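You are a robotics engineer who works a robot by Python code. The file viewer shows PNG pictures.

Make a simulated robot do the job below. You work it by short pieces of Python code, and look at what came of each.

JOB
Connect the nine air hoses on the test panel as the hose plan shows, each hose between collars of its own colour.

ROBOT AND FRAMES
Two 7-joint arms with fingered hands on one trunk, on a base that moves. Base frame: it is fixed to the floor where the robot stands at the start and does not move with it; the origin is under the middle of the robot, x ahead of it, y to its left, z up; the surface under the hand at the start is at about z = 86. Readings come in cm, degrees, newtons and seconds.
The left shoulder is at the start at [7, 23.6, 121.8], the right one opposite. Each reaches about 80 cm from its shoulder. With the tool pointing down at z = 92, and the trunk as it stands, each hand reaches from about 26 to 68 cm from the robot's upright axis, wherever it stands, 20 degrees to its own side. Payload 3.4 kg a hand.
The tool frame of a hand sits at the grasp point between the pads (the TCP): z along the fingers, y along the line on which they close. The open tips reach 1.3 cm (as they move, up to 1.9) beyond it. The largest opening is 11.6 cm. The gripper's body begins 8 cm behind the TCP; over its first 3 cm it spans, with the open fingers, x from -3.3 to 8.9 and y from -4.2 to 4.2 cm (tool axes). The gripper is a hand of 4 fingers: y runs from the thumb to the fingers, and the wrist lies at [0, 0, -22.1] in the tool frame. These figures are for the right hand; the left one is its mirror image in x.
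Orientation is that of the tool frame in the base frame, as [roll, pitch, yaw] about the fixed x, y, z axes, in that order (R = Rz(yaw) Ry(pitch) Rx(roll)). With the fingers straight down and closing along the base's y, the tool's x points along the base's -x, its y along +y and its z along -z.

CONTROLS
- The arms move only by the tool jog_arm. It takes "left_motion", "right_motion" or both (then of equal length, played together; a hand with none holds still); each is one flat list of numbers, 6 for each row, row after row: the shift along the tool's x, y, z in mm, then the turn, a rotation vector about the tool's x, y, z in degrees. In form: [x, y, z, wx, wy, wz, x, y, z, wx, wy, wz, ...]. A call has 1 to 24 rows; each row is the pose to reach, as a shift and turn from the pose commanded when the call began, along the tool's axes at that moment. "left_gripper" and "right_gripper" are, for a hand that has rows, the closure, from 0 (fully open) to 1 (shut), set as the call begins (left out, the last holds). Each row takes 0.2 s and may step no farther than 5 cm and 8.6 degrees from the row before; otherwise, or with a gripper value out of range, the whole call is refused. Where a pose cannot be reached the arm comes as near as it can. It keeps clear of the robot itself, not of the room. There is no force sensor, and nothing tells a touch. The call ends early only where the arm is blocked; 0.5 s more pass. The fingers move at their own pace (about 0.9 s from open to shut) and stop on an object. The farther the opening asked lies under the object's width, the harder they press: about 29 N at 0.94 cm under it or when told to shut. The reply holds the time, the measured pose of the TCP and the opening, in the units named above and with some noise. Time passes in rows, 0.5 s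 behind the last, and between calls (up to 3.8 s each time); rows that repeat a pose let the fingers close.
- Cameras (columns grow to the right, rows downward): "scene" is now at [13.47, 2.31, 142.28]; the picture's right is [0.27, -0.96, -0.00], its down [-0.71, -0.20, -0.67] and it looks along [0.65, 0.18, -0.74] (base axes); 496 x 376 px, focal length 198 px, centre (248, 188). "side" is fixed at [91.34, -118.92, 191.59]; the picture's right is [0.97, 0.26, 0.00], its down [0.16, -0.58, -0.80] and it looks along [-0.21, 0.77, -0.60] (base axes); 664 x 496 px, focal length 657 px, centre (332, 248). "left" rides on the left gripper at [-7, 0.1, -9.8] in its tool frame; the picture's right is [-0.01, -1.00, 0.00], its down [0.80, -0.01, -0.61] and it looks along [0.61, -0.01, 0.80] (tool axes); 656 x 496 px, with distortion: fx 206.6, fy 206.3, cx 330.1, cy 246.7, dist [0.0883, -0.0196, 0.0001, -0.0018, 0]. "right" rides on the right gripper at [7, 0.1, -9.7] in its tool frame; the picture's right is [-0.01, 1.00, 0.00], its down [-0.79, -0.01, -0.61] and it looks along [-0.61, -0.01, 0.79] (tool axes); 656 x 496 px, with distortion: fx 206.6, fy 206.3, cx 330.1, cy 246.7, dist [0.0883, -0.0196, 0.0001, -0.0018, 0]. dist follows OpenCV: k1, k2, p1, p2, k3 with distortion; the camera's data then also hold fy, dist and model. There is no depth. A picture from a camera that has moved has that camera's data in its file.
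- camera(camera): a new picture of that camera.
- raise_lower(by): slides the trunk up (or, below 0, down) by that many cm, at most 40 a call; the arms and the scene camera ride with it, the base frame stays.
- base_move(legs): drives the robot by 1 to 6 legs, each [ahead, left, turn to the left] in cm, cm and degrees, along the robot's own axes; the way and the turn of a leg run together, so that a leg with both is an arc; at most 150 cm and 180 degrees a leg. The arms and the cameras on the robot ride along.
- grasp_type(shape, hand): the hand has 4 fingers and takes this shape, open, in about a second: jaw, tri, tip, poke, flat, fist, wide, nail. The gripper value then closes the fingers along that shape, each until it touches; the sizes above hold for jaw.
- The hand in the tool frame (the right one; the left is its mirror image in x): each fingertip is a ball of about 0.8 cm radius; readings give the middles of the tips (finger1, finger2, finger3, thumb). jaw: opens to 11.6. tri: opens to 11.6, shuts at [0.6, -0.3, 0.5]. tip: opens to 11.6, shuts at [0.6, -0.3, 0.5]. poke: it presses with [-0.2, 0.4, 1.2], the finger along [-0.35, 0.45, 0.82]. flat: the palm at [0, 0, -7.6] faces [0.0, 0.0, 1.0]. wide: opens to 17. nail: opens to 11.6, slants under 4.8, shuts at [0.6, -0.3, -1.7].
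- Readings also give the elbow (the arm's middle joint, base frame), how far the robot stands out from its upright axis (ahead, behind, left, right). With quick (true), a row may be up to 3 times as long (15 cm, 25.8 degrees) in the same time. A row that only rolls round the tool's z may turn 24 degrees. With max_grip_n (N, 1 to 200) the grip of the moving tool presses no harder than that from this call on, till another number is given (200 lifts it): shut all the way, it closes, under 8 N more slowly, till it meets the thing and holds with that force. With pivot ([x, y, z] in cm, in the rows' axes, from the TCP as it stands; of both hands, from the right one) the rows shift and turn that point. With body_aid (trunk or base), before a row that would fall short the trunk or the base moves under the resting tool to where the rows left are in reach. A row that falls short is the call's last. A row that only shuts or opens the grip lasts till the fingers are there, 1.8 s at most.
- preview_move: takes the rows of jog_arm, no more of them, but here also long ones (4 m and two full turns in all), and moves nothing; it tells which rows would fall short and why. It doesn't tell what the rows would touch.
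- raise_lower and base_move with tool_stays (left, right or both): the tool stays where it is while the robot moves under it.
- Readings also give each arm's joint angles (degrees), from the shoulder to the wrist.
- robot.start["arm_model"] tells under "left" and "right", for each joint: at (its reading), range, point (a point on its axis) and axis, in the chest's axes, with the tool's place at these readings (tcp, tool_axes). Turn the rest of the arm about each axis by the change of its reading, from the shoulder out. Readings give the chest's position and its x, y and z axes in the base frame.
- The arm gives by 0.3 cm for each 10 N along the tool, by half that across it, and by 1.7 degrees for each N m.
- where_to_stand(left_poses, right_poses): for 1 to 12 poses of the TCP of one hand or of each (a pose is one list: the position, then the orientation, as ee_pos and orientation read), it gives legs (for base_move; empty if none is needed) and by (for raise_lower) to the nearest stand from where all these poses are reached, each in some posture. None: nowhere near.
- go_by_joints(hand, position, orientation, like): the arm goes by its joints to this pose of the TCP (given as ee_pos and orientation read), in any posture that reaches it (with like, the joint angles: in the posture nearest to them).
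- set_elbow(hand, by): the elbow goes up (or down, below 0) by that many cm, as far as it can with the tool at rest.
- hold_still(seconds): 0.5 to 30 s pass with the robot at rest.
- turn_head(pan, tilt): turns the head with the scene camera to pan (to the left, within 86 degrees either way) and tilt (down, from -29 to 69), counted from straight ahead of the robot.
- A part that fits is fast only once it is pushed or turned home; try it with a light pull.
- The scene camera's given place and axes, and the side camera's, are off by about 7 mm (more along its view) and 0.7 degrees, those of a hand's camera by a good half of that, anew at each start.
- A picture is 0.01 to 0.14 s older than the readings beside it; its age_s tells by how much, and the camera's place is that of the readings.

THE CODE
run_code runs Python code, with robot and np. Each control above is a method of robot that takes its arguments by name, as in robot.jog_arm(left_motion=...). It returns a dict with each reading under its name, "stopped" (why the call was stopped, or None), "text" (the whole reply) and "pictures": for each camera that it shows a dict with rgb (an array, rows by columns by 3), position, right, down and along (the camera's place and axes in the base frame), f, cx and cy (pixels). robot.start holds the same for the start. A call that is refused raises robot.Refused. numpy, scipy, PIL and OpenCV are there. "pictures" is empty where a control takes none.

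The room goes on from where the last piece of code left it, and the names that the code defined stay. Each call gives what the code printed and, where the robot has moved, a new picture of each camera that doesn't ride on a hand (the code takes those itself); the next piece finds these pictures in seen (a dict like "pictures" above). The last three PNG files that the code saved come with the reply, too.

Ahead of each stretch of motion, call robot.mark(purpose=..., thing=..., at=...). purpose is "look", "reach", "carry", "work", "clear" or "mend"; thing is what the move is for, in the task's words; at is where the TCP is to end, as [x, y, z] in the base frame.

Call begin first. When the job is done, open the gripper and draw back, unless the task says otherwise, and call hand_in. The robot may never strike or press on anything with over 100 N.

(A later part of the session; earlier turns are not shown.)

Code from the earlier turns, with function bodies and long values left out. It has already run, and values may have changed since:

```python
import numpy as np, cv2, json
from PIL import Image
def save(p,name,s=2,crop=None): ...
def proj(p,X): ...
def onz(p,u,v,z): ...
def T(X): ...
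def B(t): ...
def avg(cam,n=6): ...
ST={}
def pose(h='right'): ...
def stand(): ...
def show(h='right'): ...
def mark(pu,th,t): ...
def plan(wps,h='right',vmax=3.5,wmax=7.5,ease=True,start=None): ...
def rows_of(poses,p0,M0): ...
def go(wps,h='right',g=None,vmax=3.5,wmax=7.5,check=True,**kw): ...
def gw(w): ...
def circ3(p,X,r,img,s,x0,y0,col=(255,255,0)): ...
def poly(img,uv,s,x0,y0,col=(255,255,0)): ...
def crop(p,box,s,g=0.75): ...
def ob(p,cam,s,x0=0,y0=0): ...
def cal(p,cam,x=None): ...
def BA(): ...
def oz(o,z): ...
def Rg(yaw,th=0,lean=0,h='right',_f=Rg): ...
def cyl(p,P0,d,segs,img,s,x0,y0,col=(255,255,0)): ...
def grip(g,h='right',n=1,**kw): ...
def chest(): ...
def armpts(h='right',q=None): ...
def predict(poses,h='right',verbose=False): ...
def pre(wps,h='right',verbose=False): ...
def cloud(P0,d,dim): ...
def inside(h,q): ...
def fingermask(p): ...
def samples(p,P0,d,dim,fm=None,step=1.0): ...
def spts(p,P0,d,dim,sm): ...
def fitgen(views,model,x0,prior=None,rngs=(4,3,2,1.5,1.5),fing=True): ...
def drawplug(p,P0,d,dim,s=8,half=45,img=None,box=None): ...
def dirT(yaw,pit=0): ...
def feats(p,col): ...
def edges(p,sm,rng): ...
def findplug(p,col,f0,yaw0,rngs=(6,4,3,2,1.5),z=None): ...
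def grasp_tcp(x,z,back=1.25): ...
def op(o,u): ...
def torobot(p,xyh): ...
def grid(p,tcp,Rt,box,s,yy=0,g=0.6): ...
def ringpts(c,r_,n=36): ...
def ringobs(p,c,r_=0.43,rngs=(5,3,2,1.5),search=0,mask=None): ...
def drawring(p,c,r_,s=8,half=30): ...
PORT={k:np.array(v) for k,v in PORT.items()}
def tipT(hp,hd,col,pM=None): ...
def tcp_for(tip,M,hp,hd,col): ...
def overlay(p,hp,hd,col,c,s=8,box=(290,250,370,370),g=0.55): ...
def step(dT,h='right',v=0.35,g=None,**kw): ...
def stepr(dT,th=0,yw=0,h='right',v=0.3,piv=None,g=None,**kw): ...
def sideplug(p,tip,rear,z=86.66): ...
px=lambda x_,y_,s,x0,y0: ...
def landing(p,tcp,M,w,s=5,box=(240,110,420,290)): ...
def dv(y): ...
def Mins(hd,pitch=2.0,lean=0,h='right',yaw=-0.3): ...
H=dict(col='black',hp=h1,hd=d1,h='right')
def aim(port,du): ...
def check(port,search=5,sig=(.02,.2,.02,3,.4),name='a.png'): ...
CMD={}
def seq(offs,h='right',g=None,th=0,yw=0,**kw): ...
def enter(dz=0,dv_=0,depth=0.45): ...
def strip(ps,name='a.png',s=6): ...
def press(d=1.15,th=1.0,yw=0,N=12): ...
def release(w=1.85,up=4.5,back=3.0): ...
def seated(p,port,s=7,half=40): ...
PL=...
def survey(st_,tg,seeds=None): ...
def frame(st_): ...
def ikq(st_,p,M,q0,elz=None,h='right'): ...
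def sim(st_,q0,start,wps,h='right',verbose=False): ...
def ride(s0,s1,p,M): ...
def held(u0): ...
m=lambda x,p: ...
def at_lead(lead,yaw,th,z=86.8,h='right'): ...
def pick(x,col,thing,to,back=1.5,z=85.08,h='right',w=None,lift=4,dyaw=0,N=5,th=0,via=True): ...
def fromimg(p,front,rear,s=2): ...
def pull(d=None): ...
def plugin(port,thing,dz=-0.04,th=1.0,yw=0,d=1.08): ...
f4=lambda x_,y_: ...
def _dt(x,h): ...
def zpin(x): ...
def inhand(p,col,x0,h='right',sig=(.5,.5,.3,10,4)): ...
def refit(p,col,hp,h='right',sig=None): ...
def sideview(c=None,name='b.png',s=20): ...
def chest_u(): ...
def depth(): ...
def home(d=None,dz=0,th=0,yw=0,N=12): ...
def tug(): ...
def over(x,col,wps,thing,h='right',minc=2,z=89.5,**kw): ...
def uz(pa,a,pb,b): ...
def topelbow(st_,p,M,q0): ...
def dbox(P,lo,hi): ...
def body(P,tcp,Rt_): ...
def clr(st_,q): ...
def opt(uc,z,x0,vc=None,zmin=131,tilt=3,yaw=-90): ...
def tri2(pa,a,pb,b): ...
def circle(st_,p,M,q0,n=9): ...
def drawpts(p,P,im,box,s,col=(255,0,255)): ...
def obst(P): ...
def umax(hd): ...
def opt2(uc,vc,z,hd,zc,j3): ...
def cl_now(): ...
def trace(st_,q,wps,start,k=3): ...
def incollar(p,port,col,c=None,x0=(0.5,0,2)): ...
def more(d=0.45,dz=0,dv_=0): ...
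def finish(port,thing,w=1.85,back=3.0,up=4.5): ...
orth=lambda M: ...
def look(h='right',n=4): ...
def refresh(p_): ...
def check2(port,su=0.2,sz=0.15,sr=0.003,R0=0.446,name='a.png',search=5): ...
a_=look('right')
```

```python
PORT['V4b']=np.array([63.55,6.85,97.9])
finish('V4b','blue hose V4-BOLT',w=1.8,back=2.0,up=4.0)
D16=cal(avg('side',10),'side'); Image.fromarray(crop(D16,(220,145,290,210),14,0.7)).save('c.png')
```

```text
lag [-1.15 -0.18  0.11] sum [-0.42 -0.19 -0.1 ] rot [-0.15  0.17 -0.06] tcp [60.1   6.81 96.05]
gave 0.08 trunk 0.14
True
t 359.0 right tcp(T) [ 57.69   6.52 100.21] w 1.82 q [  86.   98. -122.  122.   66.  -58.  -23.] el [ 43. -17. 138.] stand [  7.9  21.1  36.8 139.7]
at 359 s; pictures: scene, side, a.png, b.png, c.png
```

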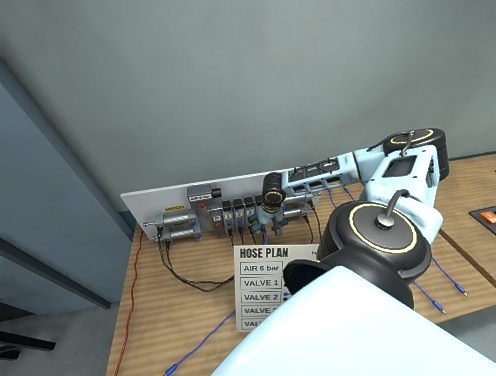

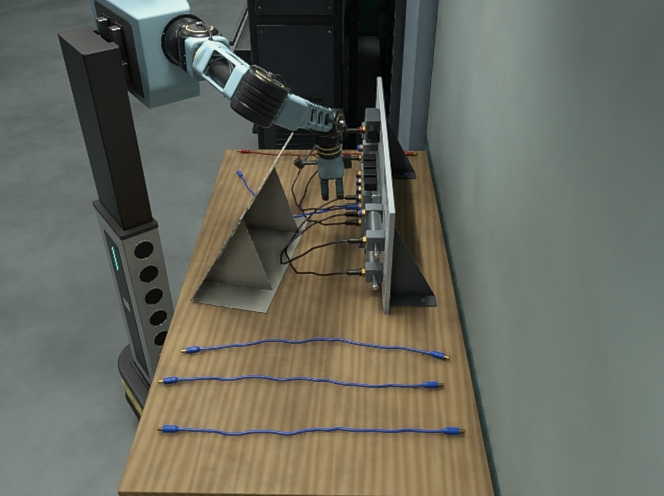

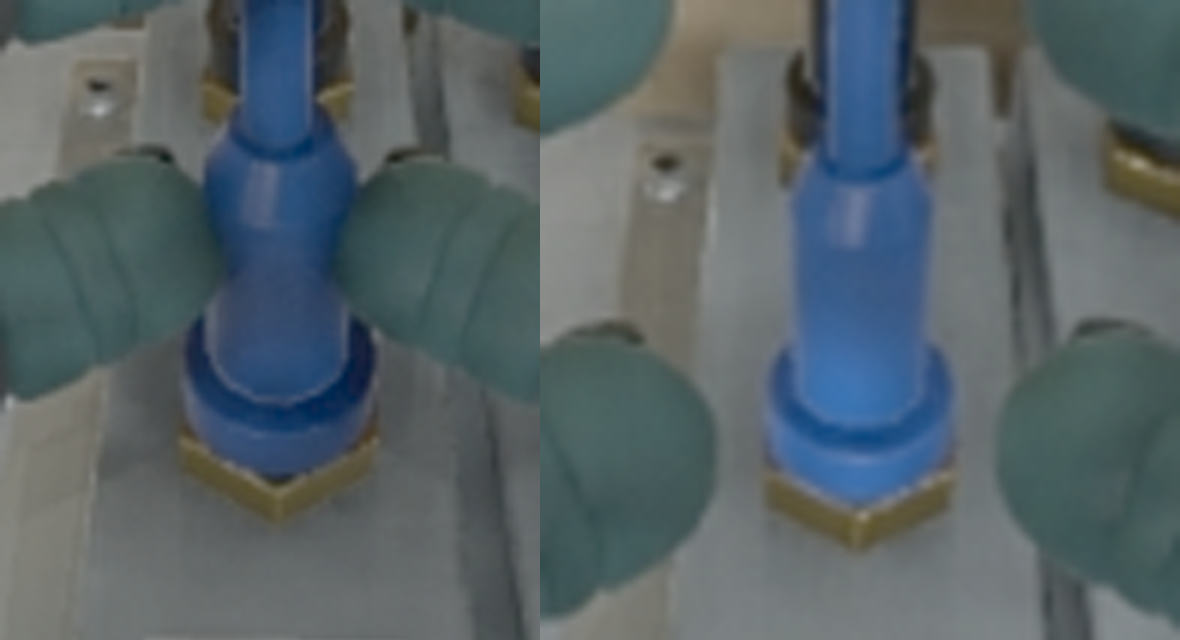

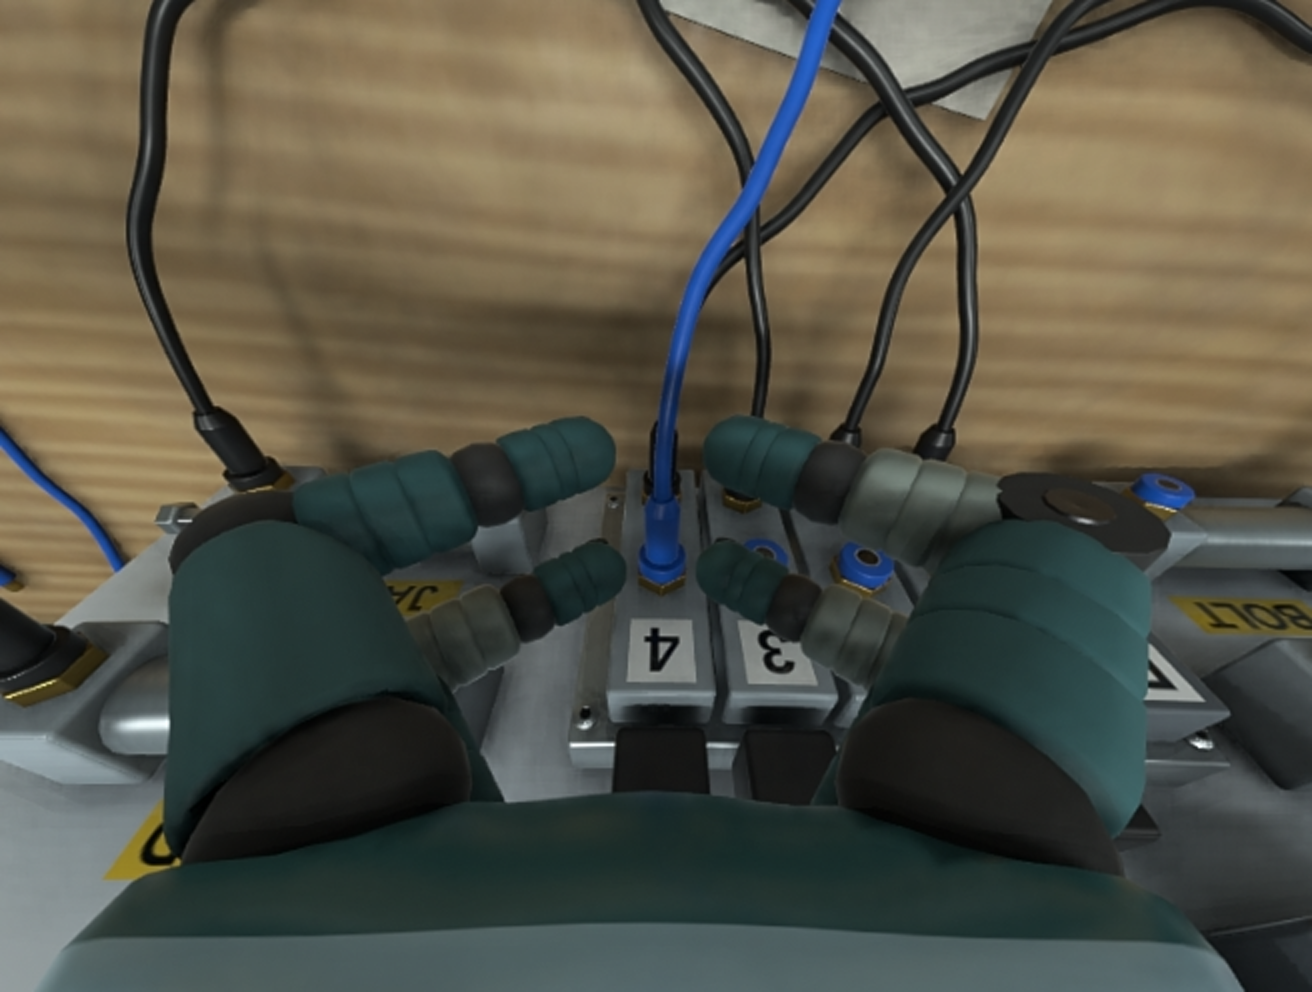

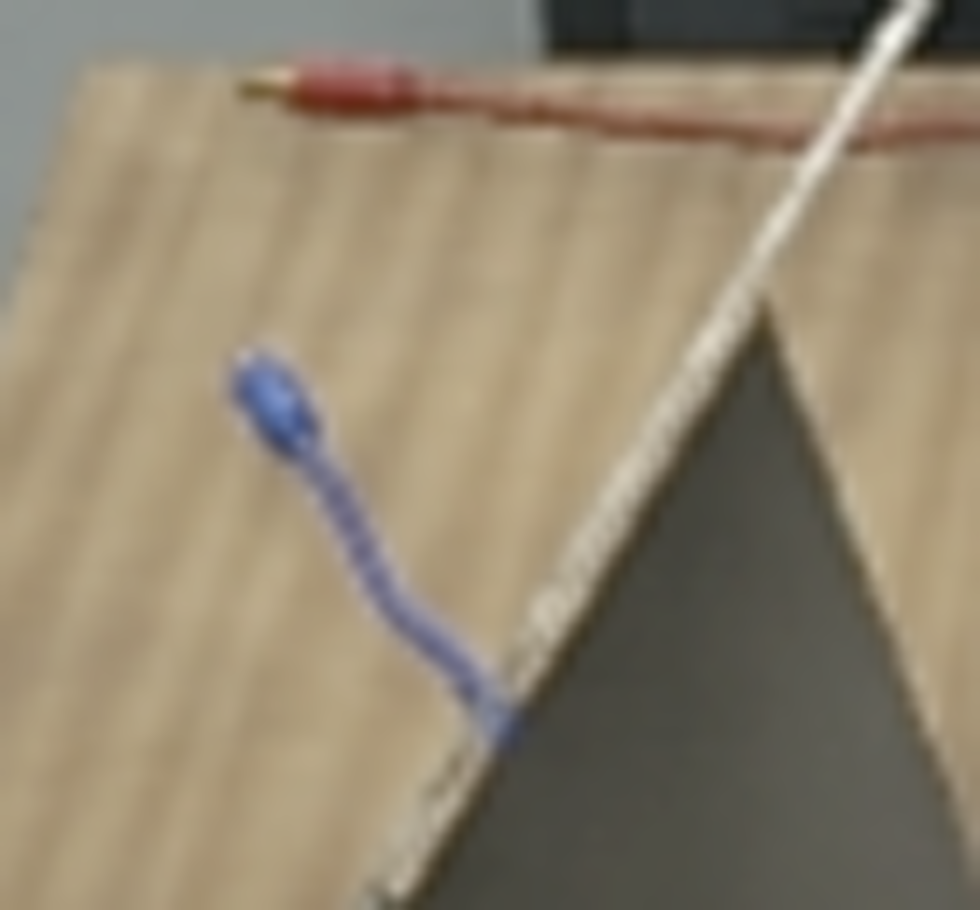

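```python
def sideplug2(D,front,rear,s,x0,y0):
    a,b=[T(onz(D,*px(*xy,s,x0,y0),86.66))[:2] for xy in(front,rear)]; return np.r_[a,np.degrees(np.arctan2(*(a-b)[::-1]))]
x=sideplug2(D16,(253,372),(298,445),14,220,145); print(x)
wps=[([58,9,107],Rg(3,2)),([55.5,25,111],Rg(35)),([42,38,101],Rg(85))]
q=trace(stand(),np.array(ST['right_joint angles']),wps+[(grasp_tcp(x,89.5,1.5),Rg(x[2])),(grasp_tcp(x,85,1.5),Rg(x[2]))],pose('right'),3)
def pv(wps):
    ps=plan([(B(p),M) for p,M in wps],'right'); k=int(np.ceil(len(ps)/24)); t=robot.preview_move(right_motion=rows_of(ps[::-1][::k][::-1],*pose('right')))['text']; print(t[:300]); return 'every row is in reach' in t
pv(wps+[(grasp_tcp(x,89.5,1.5),Rg(x[2])),(grasp_tcp(x,84.8,1.5),Rg(x[2]))])
```

```text
[ 26.85  43.87 113.83]
[ 58.   7. 102.] [  88.   98. -119.  123.   69.  -63.  -25.] 0.0 [ 43. -17. 138.] {'panel': 3.2, 'gus': 21.7, 'wall': 27.5, 'sign': 4.1}
[ 58.  12. 109.] [  94.   92. -112.  126.   78.  -75.  -29.] 0.0 [ 45. -15. 139.] {'panel': 4.6, 'gus': 27.7, 'wall': 26.8, 'sign': 6.3}
[ 56.  23. 111.] [  95.   69. -109.  120.   84.  -77.  -33.] 0.0 [ 52.  -6. 140.] {'panel': 6.9, 'gus': 25.3, 'wall': 28.1, 'sign': 7.1}
[ 52.  31. 109.] [  92.   53. -108.  116.   84.  -75.  -42.] 0.0 [ 55.   1. 140.] {'panel': 8.5, 'gus': 22.4, 'wall': 27.4, 'sign': 6.3}
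[ 46.  36. 104.] [  86.   36. -111.  111.   78.  -70.  -50.] 0.0 [ 55.   9. 137.] {'panel': 13.9, 'gus': 23.1, 'wall': 27.3, 'sign': 7.7}
[38. 39. 98.] [  79.   21. -114.  106.   71.  -66.  -55.] 0.0 [ 52.  16. 133.] {'panel': 17.0, 'gus': 29.8, 'wall': 29.5, 'sign': 10.2}
[29. 41. 92.] [  69.    5. -120.   96.   64.  -63.  -59.] 0.0 [ 47.  22. 129.] {'panel': 16.3, 'gus': 32.8, 'wall': 34.5, 'sign': 9.4}
[28. 41. 85.] [  61.   -1. -124.   82.   61.  -56.  -67.] 0.0 [ 44.  22. 125.] {'panel': 16.5, 'gus': 32.7, 'wall': 37.6, 'sign': 6.4}
every row is in reach
right fingertips at the last pose, as now bent (base frame): [[17.3, 44.2, 86.3], [15.0, 47.2, 86.3], [17.7, 49.3, 86.4], [20.0, 46.3, 86.3]]
at 359 s; pictures: scene, side
```

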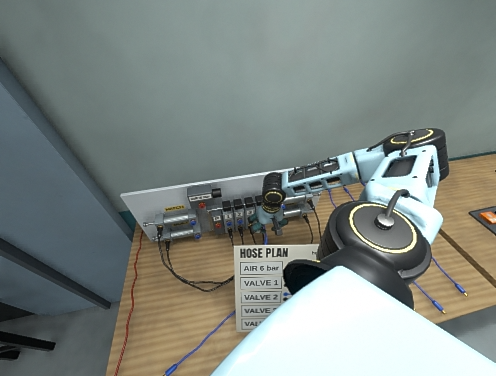

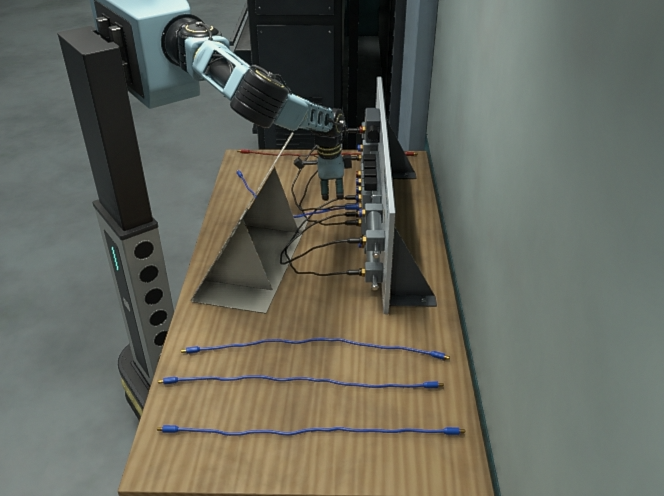

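```python
x=over(x,'blue',wps,'blue hose V4-BOLT: free plug',minc=0.5,g=gw(1.9),max_grip_n=200); print(cl_now())
```

```text
(array([ 5.32, 12.04]), array([  61.,   -1., -124.,   82.,   61.,  -56.,  -66.]), np.float64(0.0))
t 364.6 right tcp(T) [28.37 40.94 89.53] w 1.88 q [  66.    3. -120.   92.   61.  -62.  -64.] el [ 47.  22. 127.] stand [  7.9  21.1  36.8 139.6]
plug [ 27.1   43.87 115.48] rms 0.2
{'panel': 16.0, 'gus': 32.6, 'wall': 35.6, 'sign': 7.8}
at 365 s; pictures: scene, side, a.png
```

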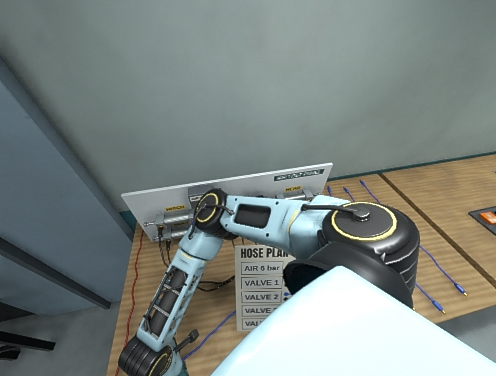

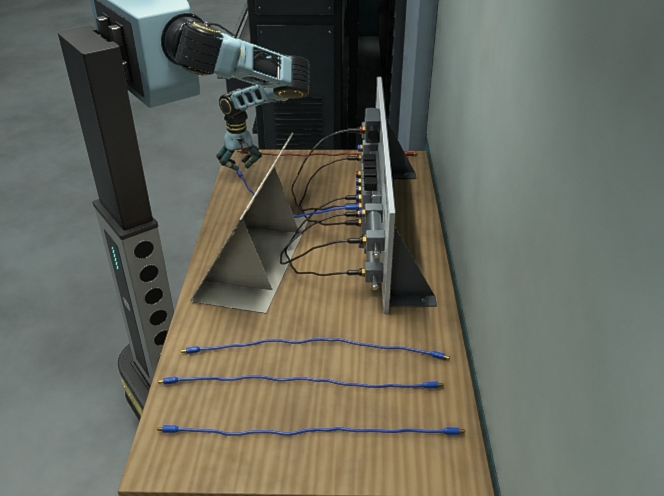

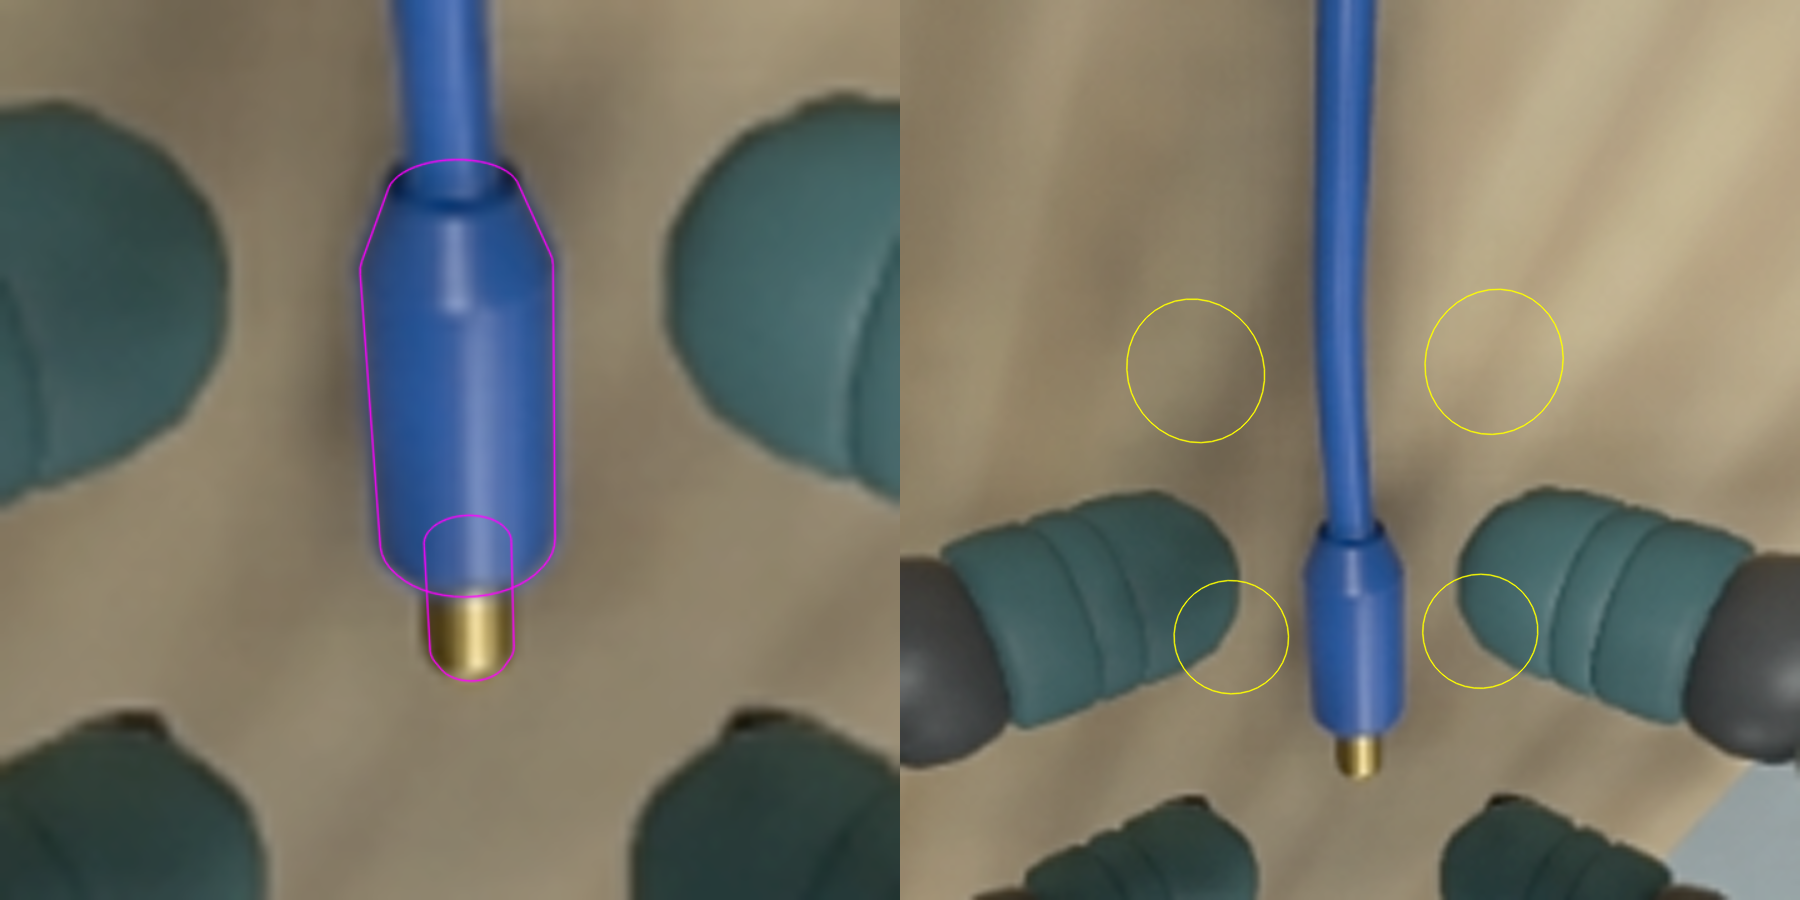

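```python
pick(x,'blue','blue hose V4-BOLT: to the BOLT blue collar',PORT['BOLTb']+[-5,0,-1.7],back=1.62,z=84.95)
Image.open('a.png').save('c.png')
PORT['BOLTb']=np.array([64.5,32.25,92.05]); H['M']=Mins(H['hd'],2.0)
wps=[([34,42,96],Rg(88)),([45,39,102],Rg(42)),([55.5,33,98.5],Rg(6,3)),(aim('BOLTb',-2.6)+[0,0,1.5],H['M']),(aim('BOLTb',-1.5),H['M'])]
q=trace(stand(),np.array(ST['right_joint angles']),wps,pose('right'),4)
```

```text
down err [-0.16 -0.11  0.26]
[[1.9, 0.92, -1.82], [-1.89, 1.37, -1.79], [-1.94, -1.35, -1.8], [1.93, -0.78, -1.75]]
[[1.9, 0.92, -1.82], [-1.91, 1.19, -1.92], [-1.85, -1.29, -1.77], [1.9, -0.77, -1.79]]
inhand [-3.58  0.06 -1.47 -1.71 -2.05] rms 0.37
hand yaw,tilt [1.41 4.06]
[29. 41. 90.] [  67.    4. -120.   92.   63.  -62.  -64.] 0.0 [ 47.  21. 127.] {'panel': 15.9, 'gus': 32.6, 'wall': 35.1, 'sign': 8.1}
[35. 42. 97.] [  73.   14. -111.   99.   69.  -69.  -44.] 0.0 [ 50.  18. 131.] {'panel': 15.9, 'gus': 31.9, 'wall': 31.5, 'sign': 11.2}
[ 42.  40. 101.] [  77.   26. -105.  104.   73.  -73.  -25.] 0.0 [ 53.  14. 133.] {'panel': 16.4, 'gus': 25.4, 'wall': 28.8, 'sign': 13.2}
[ 50.  36. 101.] [  77.   39. -104.  102.   73.  -71.  -10.] 0.0 [ 54.   8. 134.] {'panel': 9.6, 'gus': 19.8, 'wall': 27.7, 'sign': 10.6}
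[57. 32. 94.] [  69.   42. -105.   91.   68.  -62.    2.] 0.0 [ 54.   6. 131.] {'panel': 4.5, 'gus': 15.8, 'wall': 28.4, 'sign': 7.9}
[58. 32. 90.] [  66.   38. -106.   81.   68.  -57.   -1.] 0.0 [ 53.   7. 129.] {'panel': 2.7, 'gus': 14.5, 'wall': 27.2, 'sign': 6.7}
at 373 s; pictures: scene, side, a.png, c.png
```

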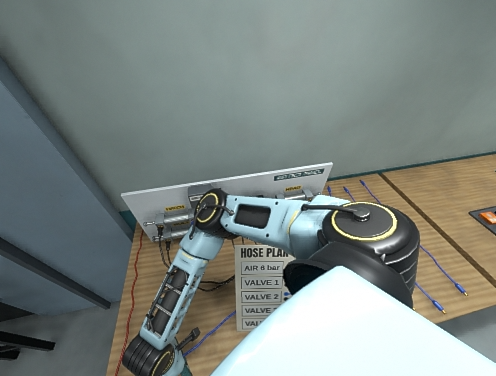

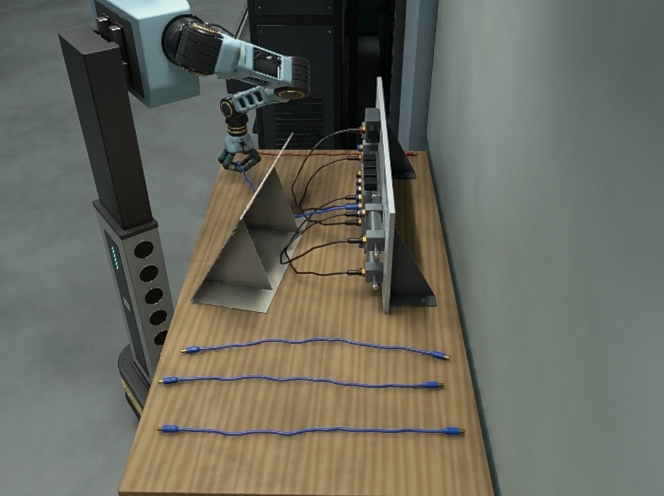

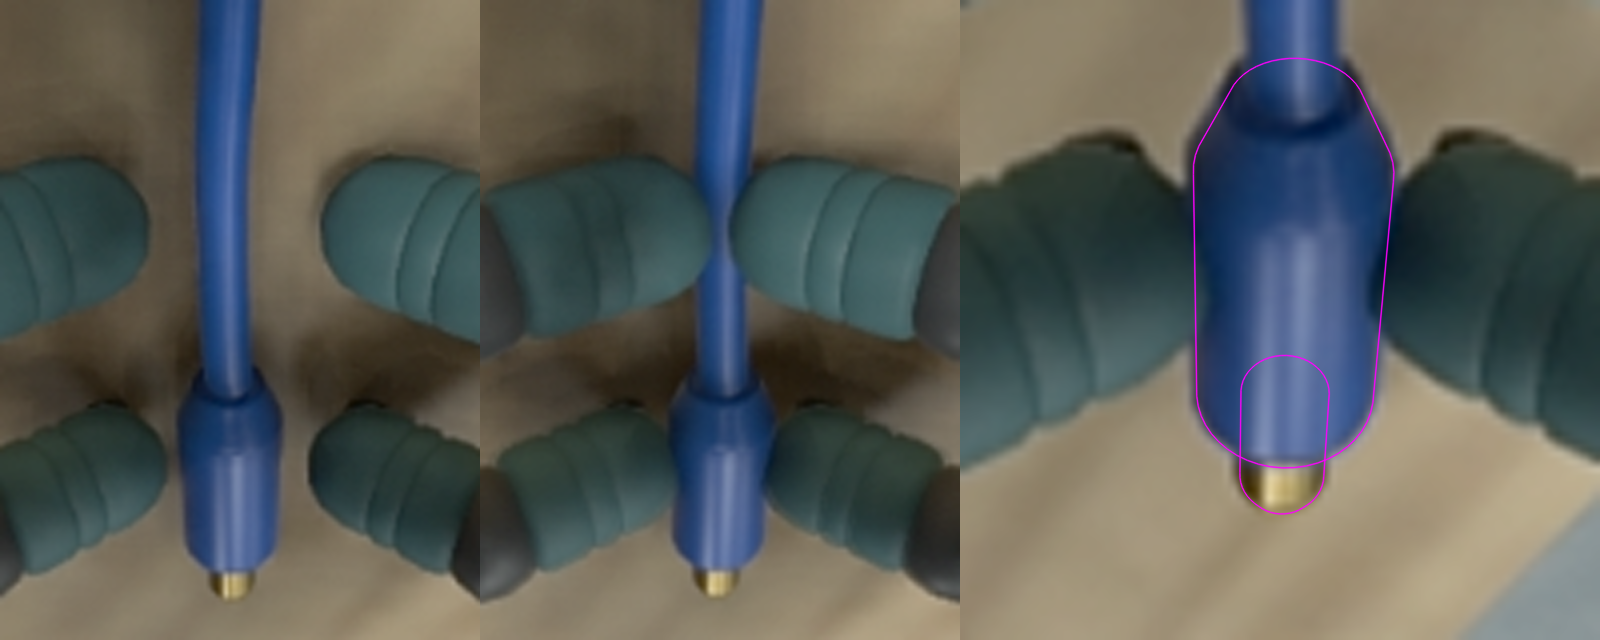

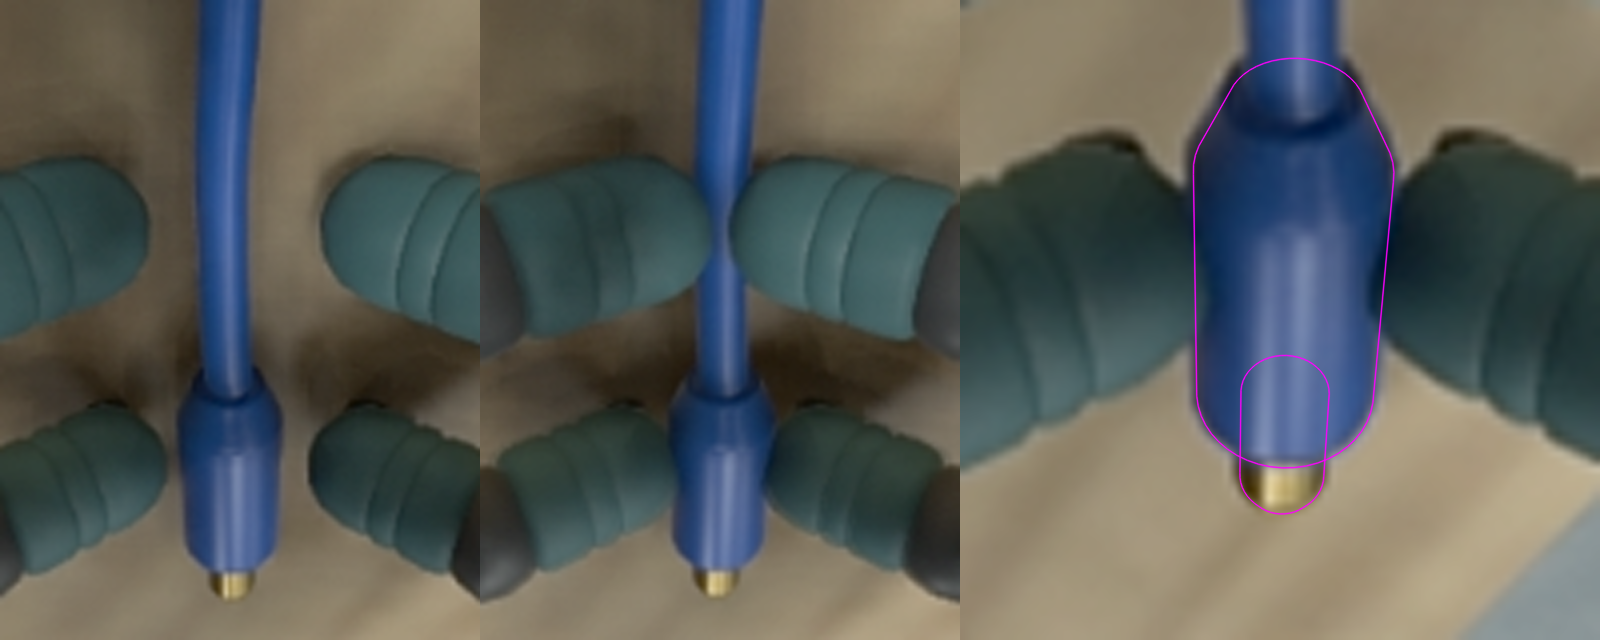

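```python
r=go(wps,vmax=3.0); show('right'); print(cl_now())
if r is not None: check2('BOLTb'); save(H['view'],'b.png')
```

```text
t 382.7 right tcp(T) [58.26 31.84 90.52] w 0.45 q [  66.   40. -106.   85.   67.  -58.    0.] el [ 53.   7. 129.] stand [  7.9  21.1  36.8 139.4]
{'panel': 3.3, 'gus': 15.3, 'wall': 27.8, 'sign': 6.5}
inhand [-3.38  0.05 -1.42 -1.44 -4.03] rms 0.43
ring at fixed u [64.5  32.17 92.11] r 0.451 w 1.0 -> ring [64.41 32.16 92.16] tip-ring [-1.72 -0.19  0.01] dir [ 1.  0. -0.]
at 386 s; pictures: scene, side, a.png, b.png
```

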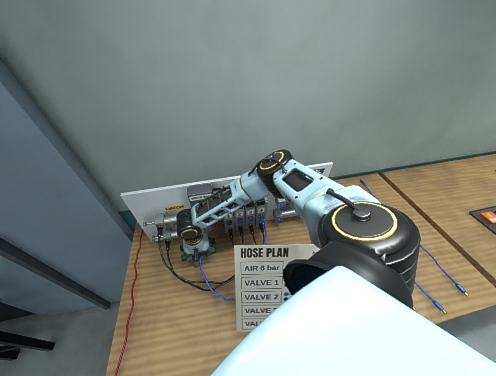

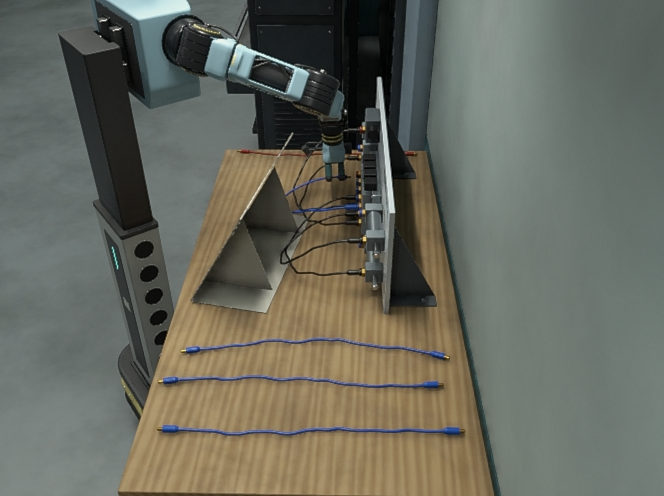

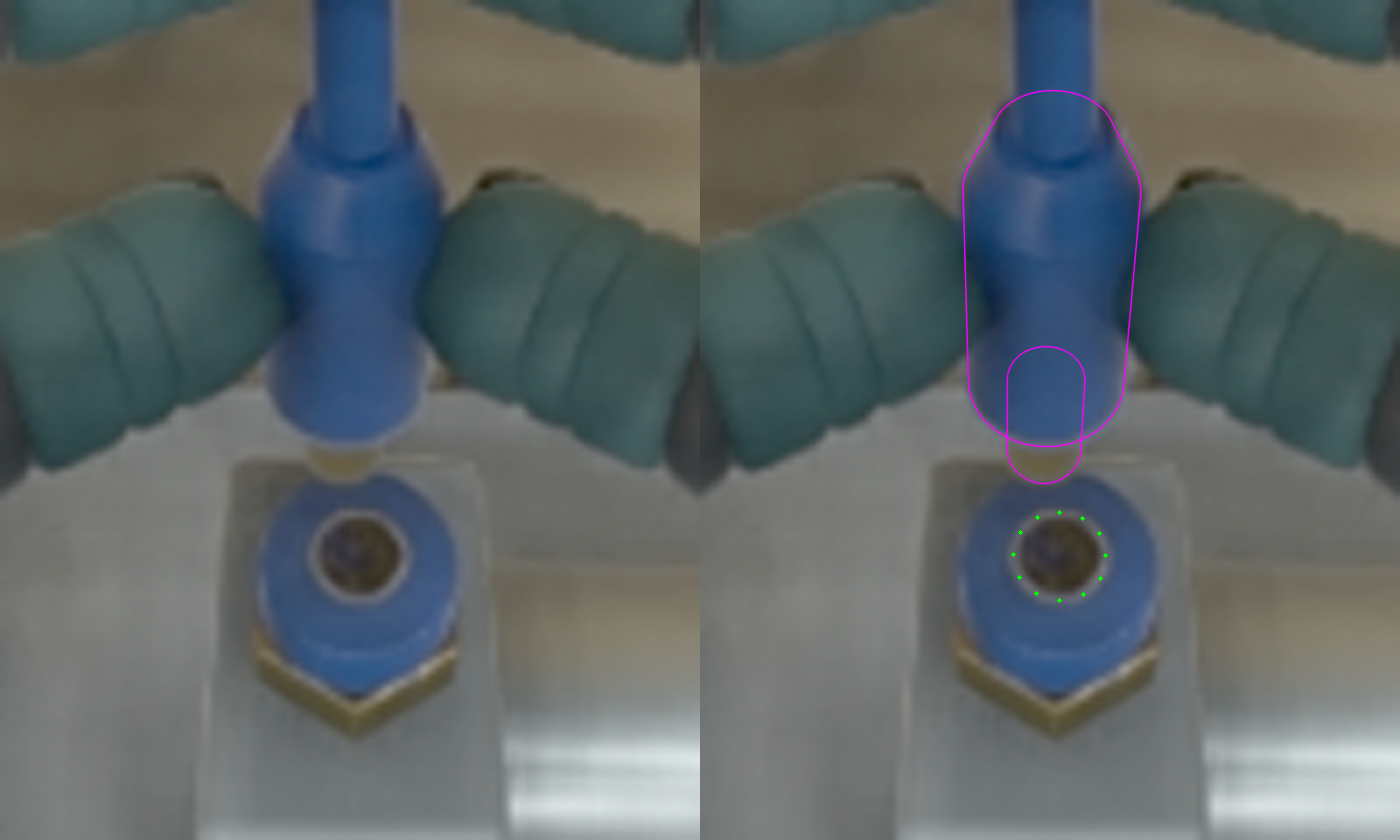

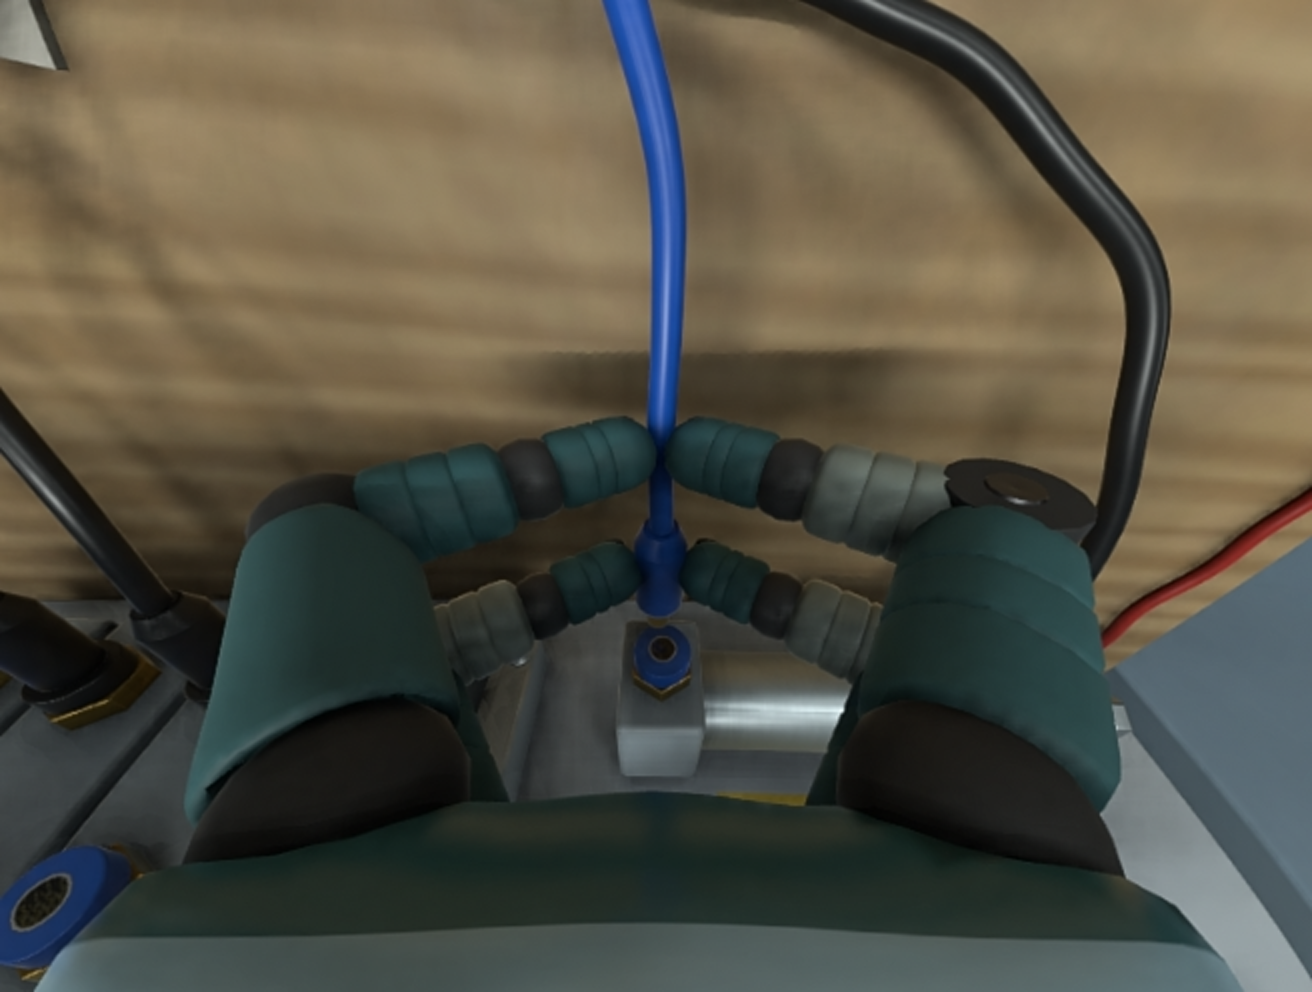

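```python
def near(dz=0,dv_=0,gap=0.5):
    h=H['h']; e=H['c']-tipT(H['hp'],H['hd'],H['col'],pose(h))+[-gap,dv_,dz]
    seq([e*[0.35,0.7,0.7],e*[0.8,1,1],e],h); p=look(h,6); o=T(p['position'])
    tp=proj(p,p['tcp']+p['Rt']@(H['hp'][:3]+H['hd']*1.21))
    c,r_,uv,w=ringobs(p,H['c'],0.446,rngs=(1.5,1.5),search=2,mask=lambda q:(q[:,1]>tp[1]+5)|(abs(q[:,0]-tp[0])>6.5))
    print('ring',c,'r',round(r_,3),'w',round(w,2),'tip-ring',tipT(H['hp'],H['hd'],H['col'],pose(h))-c); H['c']=c; H['view']=p
    Image.fromarray(overlay(p,H['hp'],H['hd'],H['col'],c,s=9,box=(295,275,365,350))).save('a.png')
mark('work','blue hose V4-BOLT: plug into BOLT blue collar',aim('BOLTb',1.2))
near(dz=0.05)
```

```text
lag [ 0.05 -0.19  0.06] sum [-0.37 -0.38 -0.03] rot [0.08 0.   0.03] tcp [59.37 32.22 90.51]
ring [64.41 32.28 92.01] r 0.452 w 0.61 tip-ring [-0.55  0.14  0.07]
at 387 s; pictures: scene, side, a.png
```

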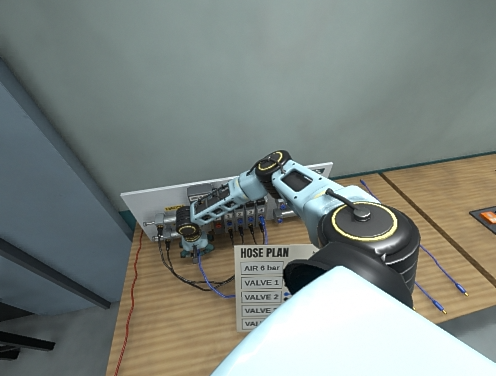

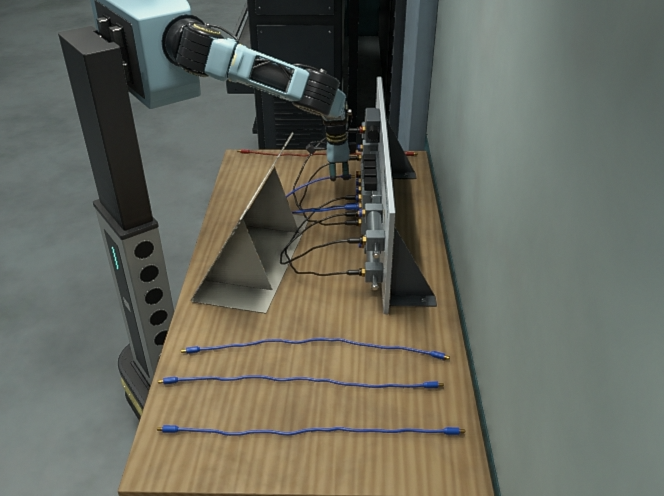

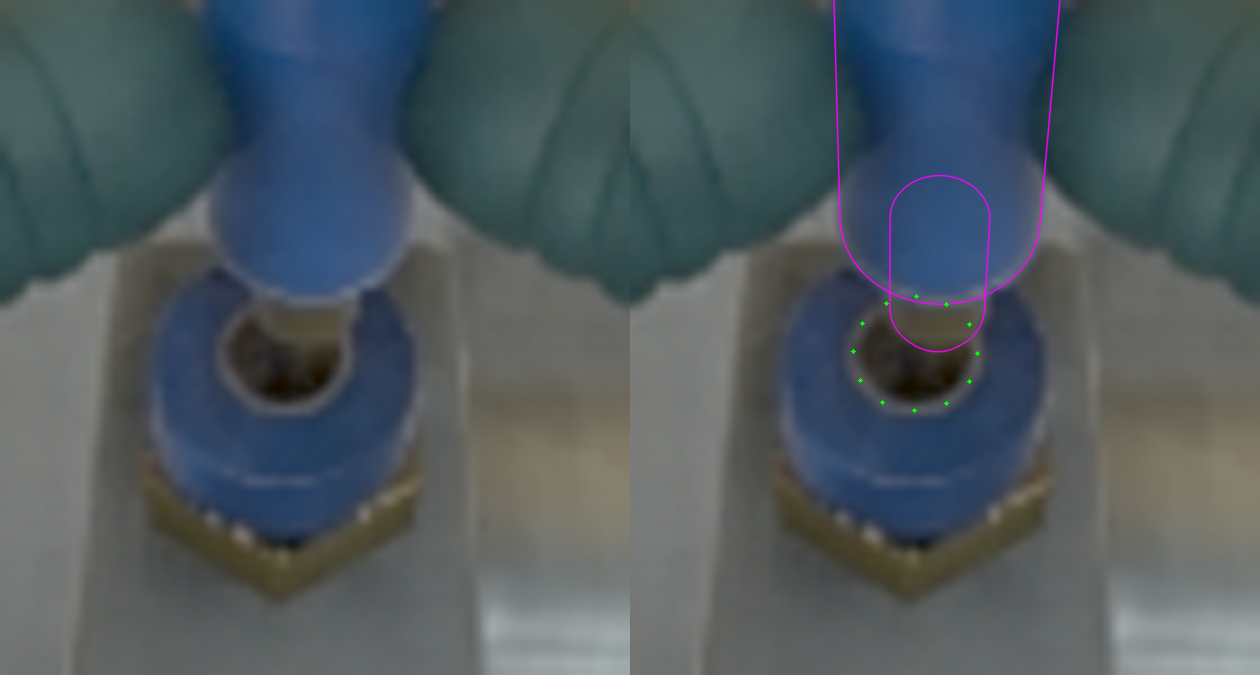

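```python
def enter2(dz=0,dv_=0,depth_=0.55):
    h=H['h']; e=H['c']-tipT(H['hp'],H['hd'],H['col'],pose(h))+[0,dv_,dz]; CMD['lag']=np.zeros(3); H['cu']=chest_u(); u_=e[0]
    seq([[u_*0.25,e[1],e[2]],[u_*0.7,e[1],e[2]],[u_+0.15,e[1],e[2]],[u_+depth_,e[1],e[2]]],h)
    H['v1']=look(h); print('depth',depth(),'trunk',chest_u()-H['cu']); strip([H['view'],H['v1']])
enter2(dz=0.08)
```

```text
lag [0.12 0.02 0.02] sum [0.12 0.02 0.02] rot [-0.1  -0.13 -0.04] tcp [60.35 32.12 90.43]
depth 0.46235689615437536 trunk -0.2593724291103845
at 388 s; pictures: scene, side, a.png
```

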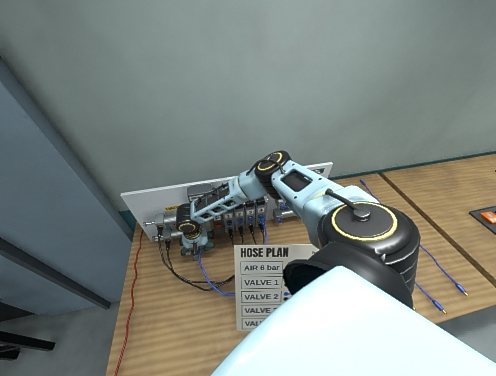

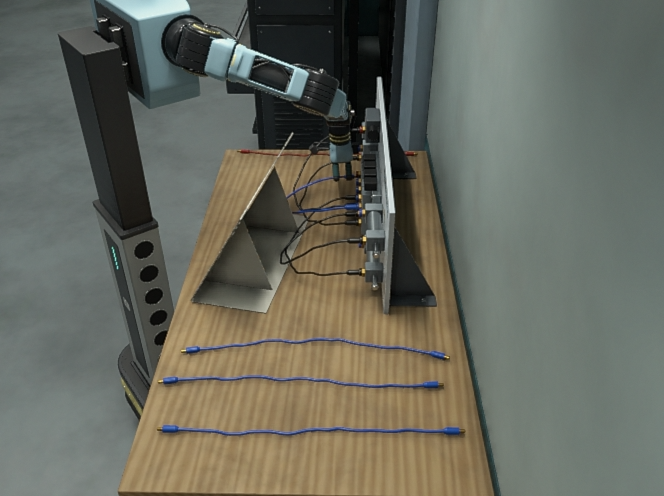

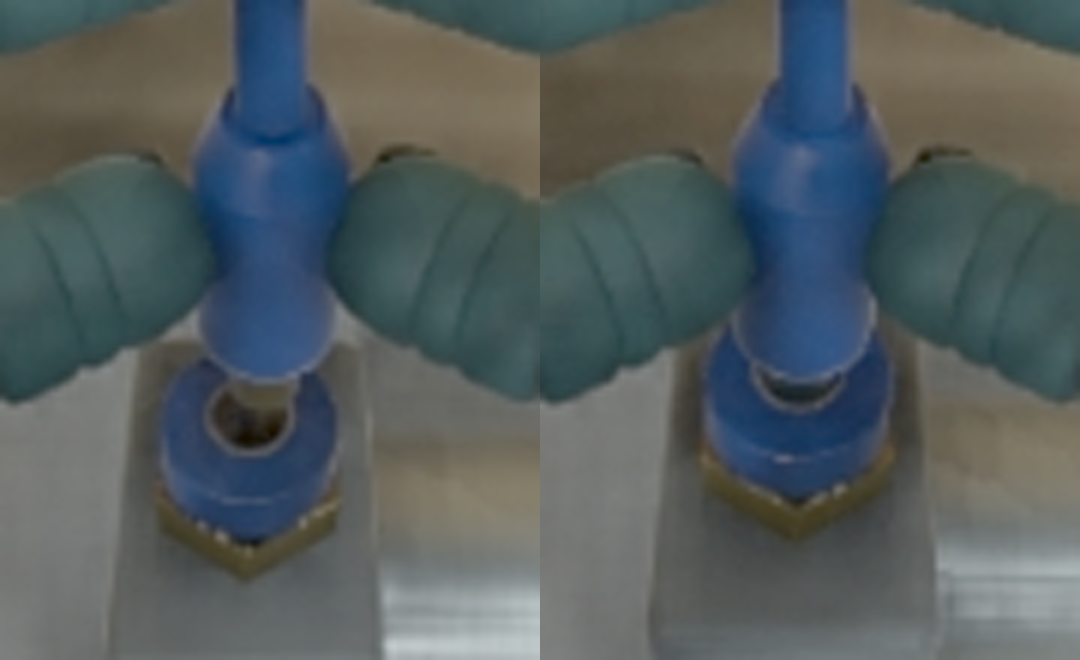

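```python
H['c']=H['c']+[0.2,0,0]
home(d=1.6,dz=0.0,th=0.5); strip([H['v1'],H['v2']])
```

```text
lag [0.65 0.02 0.08] sum [0.77 0.04 0.1 ] rot [ 0.25 -0.26 -0.17] tcp [61.35 32.14 90.41]
depth 1.21 trunk -0.55
at 389 s; pictures: scene, side, a.png
```

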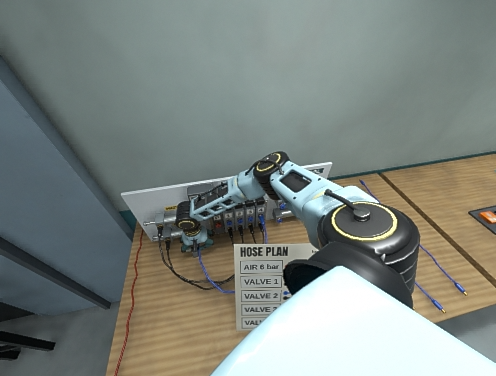

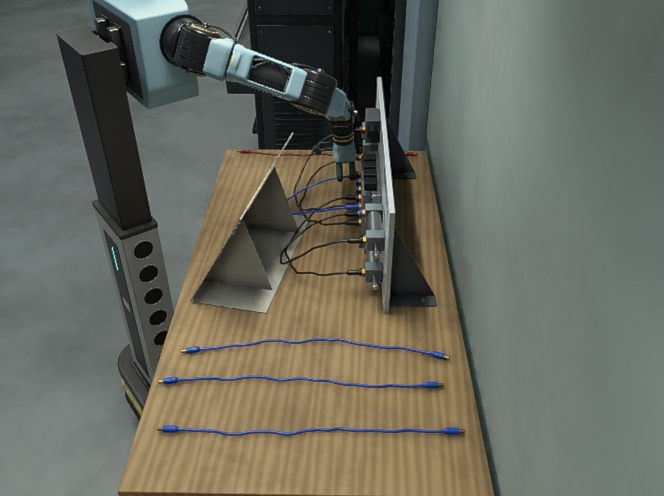

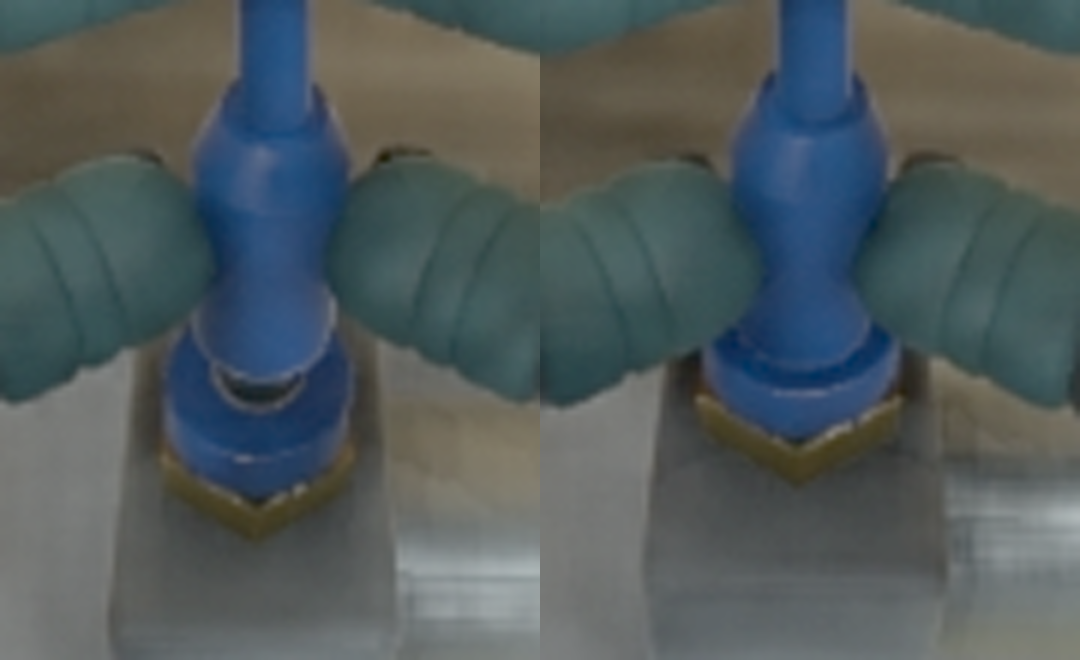

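```python
PORT['BOLTb']=np.array([64.5,32.22,92.05]); PORT['HATCHb']=np.array([64.5,32.25,101.68])
finish('BOLTb','blue hose V4-BOLT',w=1.85,back=3.0,up=4.5)
D16=cal(avg('side',10),'side'); Image.fromarray(crop(D16,(140,180,490,450),4,0.8)).save('c.png'); print(PL)
```

```text
lag [-1.11  0.08  0.09] sum [-0.34  0.12  0.18] rot [0.09 0.12 0.32] tcp [61.08 32.   90.39]
gave 0.24 trunk 0.24
True
t 392.5 right tcp(T) [57.7  32.11 94.8 ] w 1.85 q [  70.   43. -105.   93.   67.  -63.    3.] el [ 54.   5. 131.] stand [  7.9  21.1  36.8 139.4]
{'Dnear': array([  27.32,  -30.08, -157.46]), 'Dfar': array([ 82.64, -34.01, -14.03]), 'Bright': array([ 59.76, -59.25, -92.2 ]), 'bBnear': array([  25.76,  -34.89, -169.77]), 'bBfar': array([ 82.77, -36.33, -14.3 ]), 'bCnear': array([  22.41,  -43.79, -171.52]), 'bCfar': array([ 80.06, -44.19,  -0.13]), 'bDnear': array([  25.  ,  -56.17, -177.57]), 'bDfar': array([ 82.88, -55.81,  -0.88])}
at 393 s; pictures: scene, side, a.png, b.png, c.png
```

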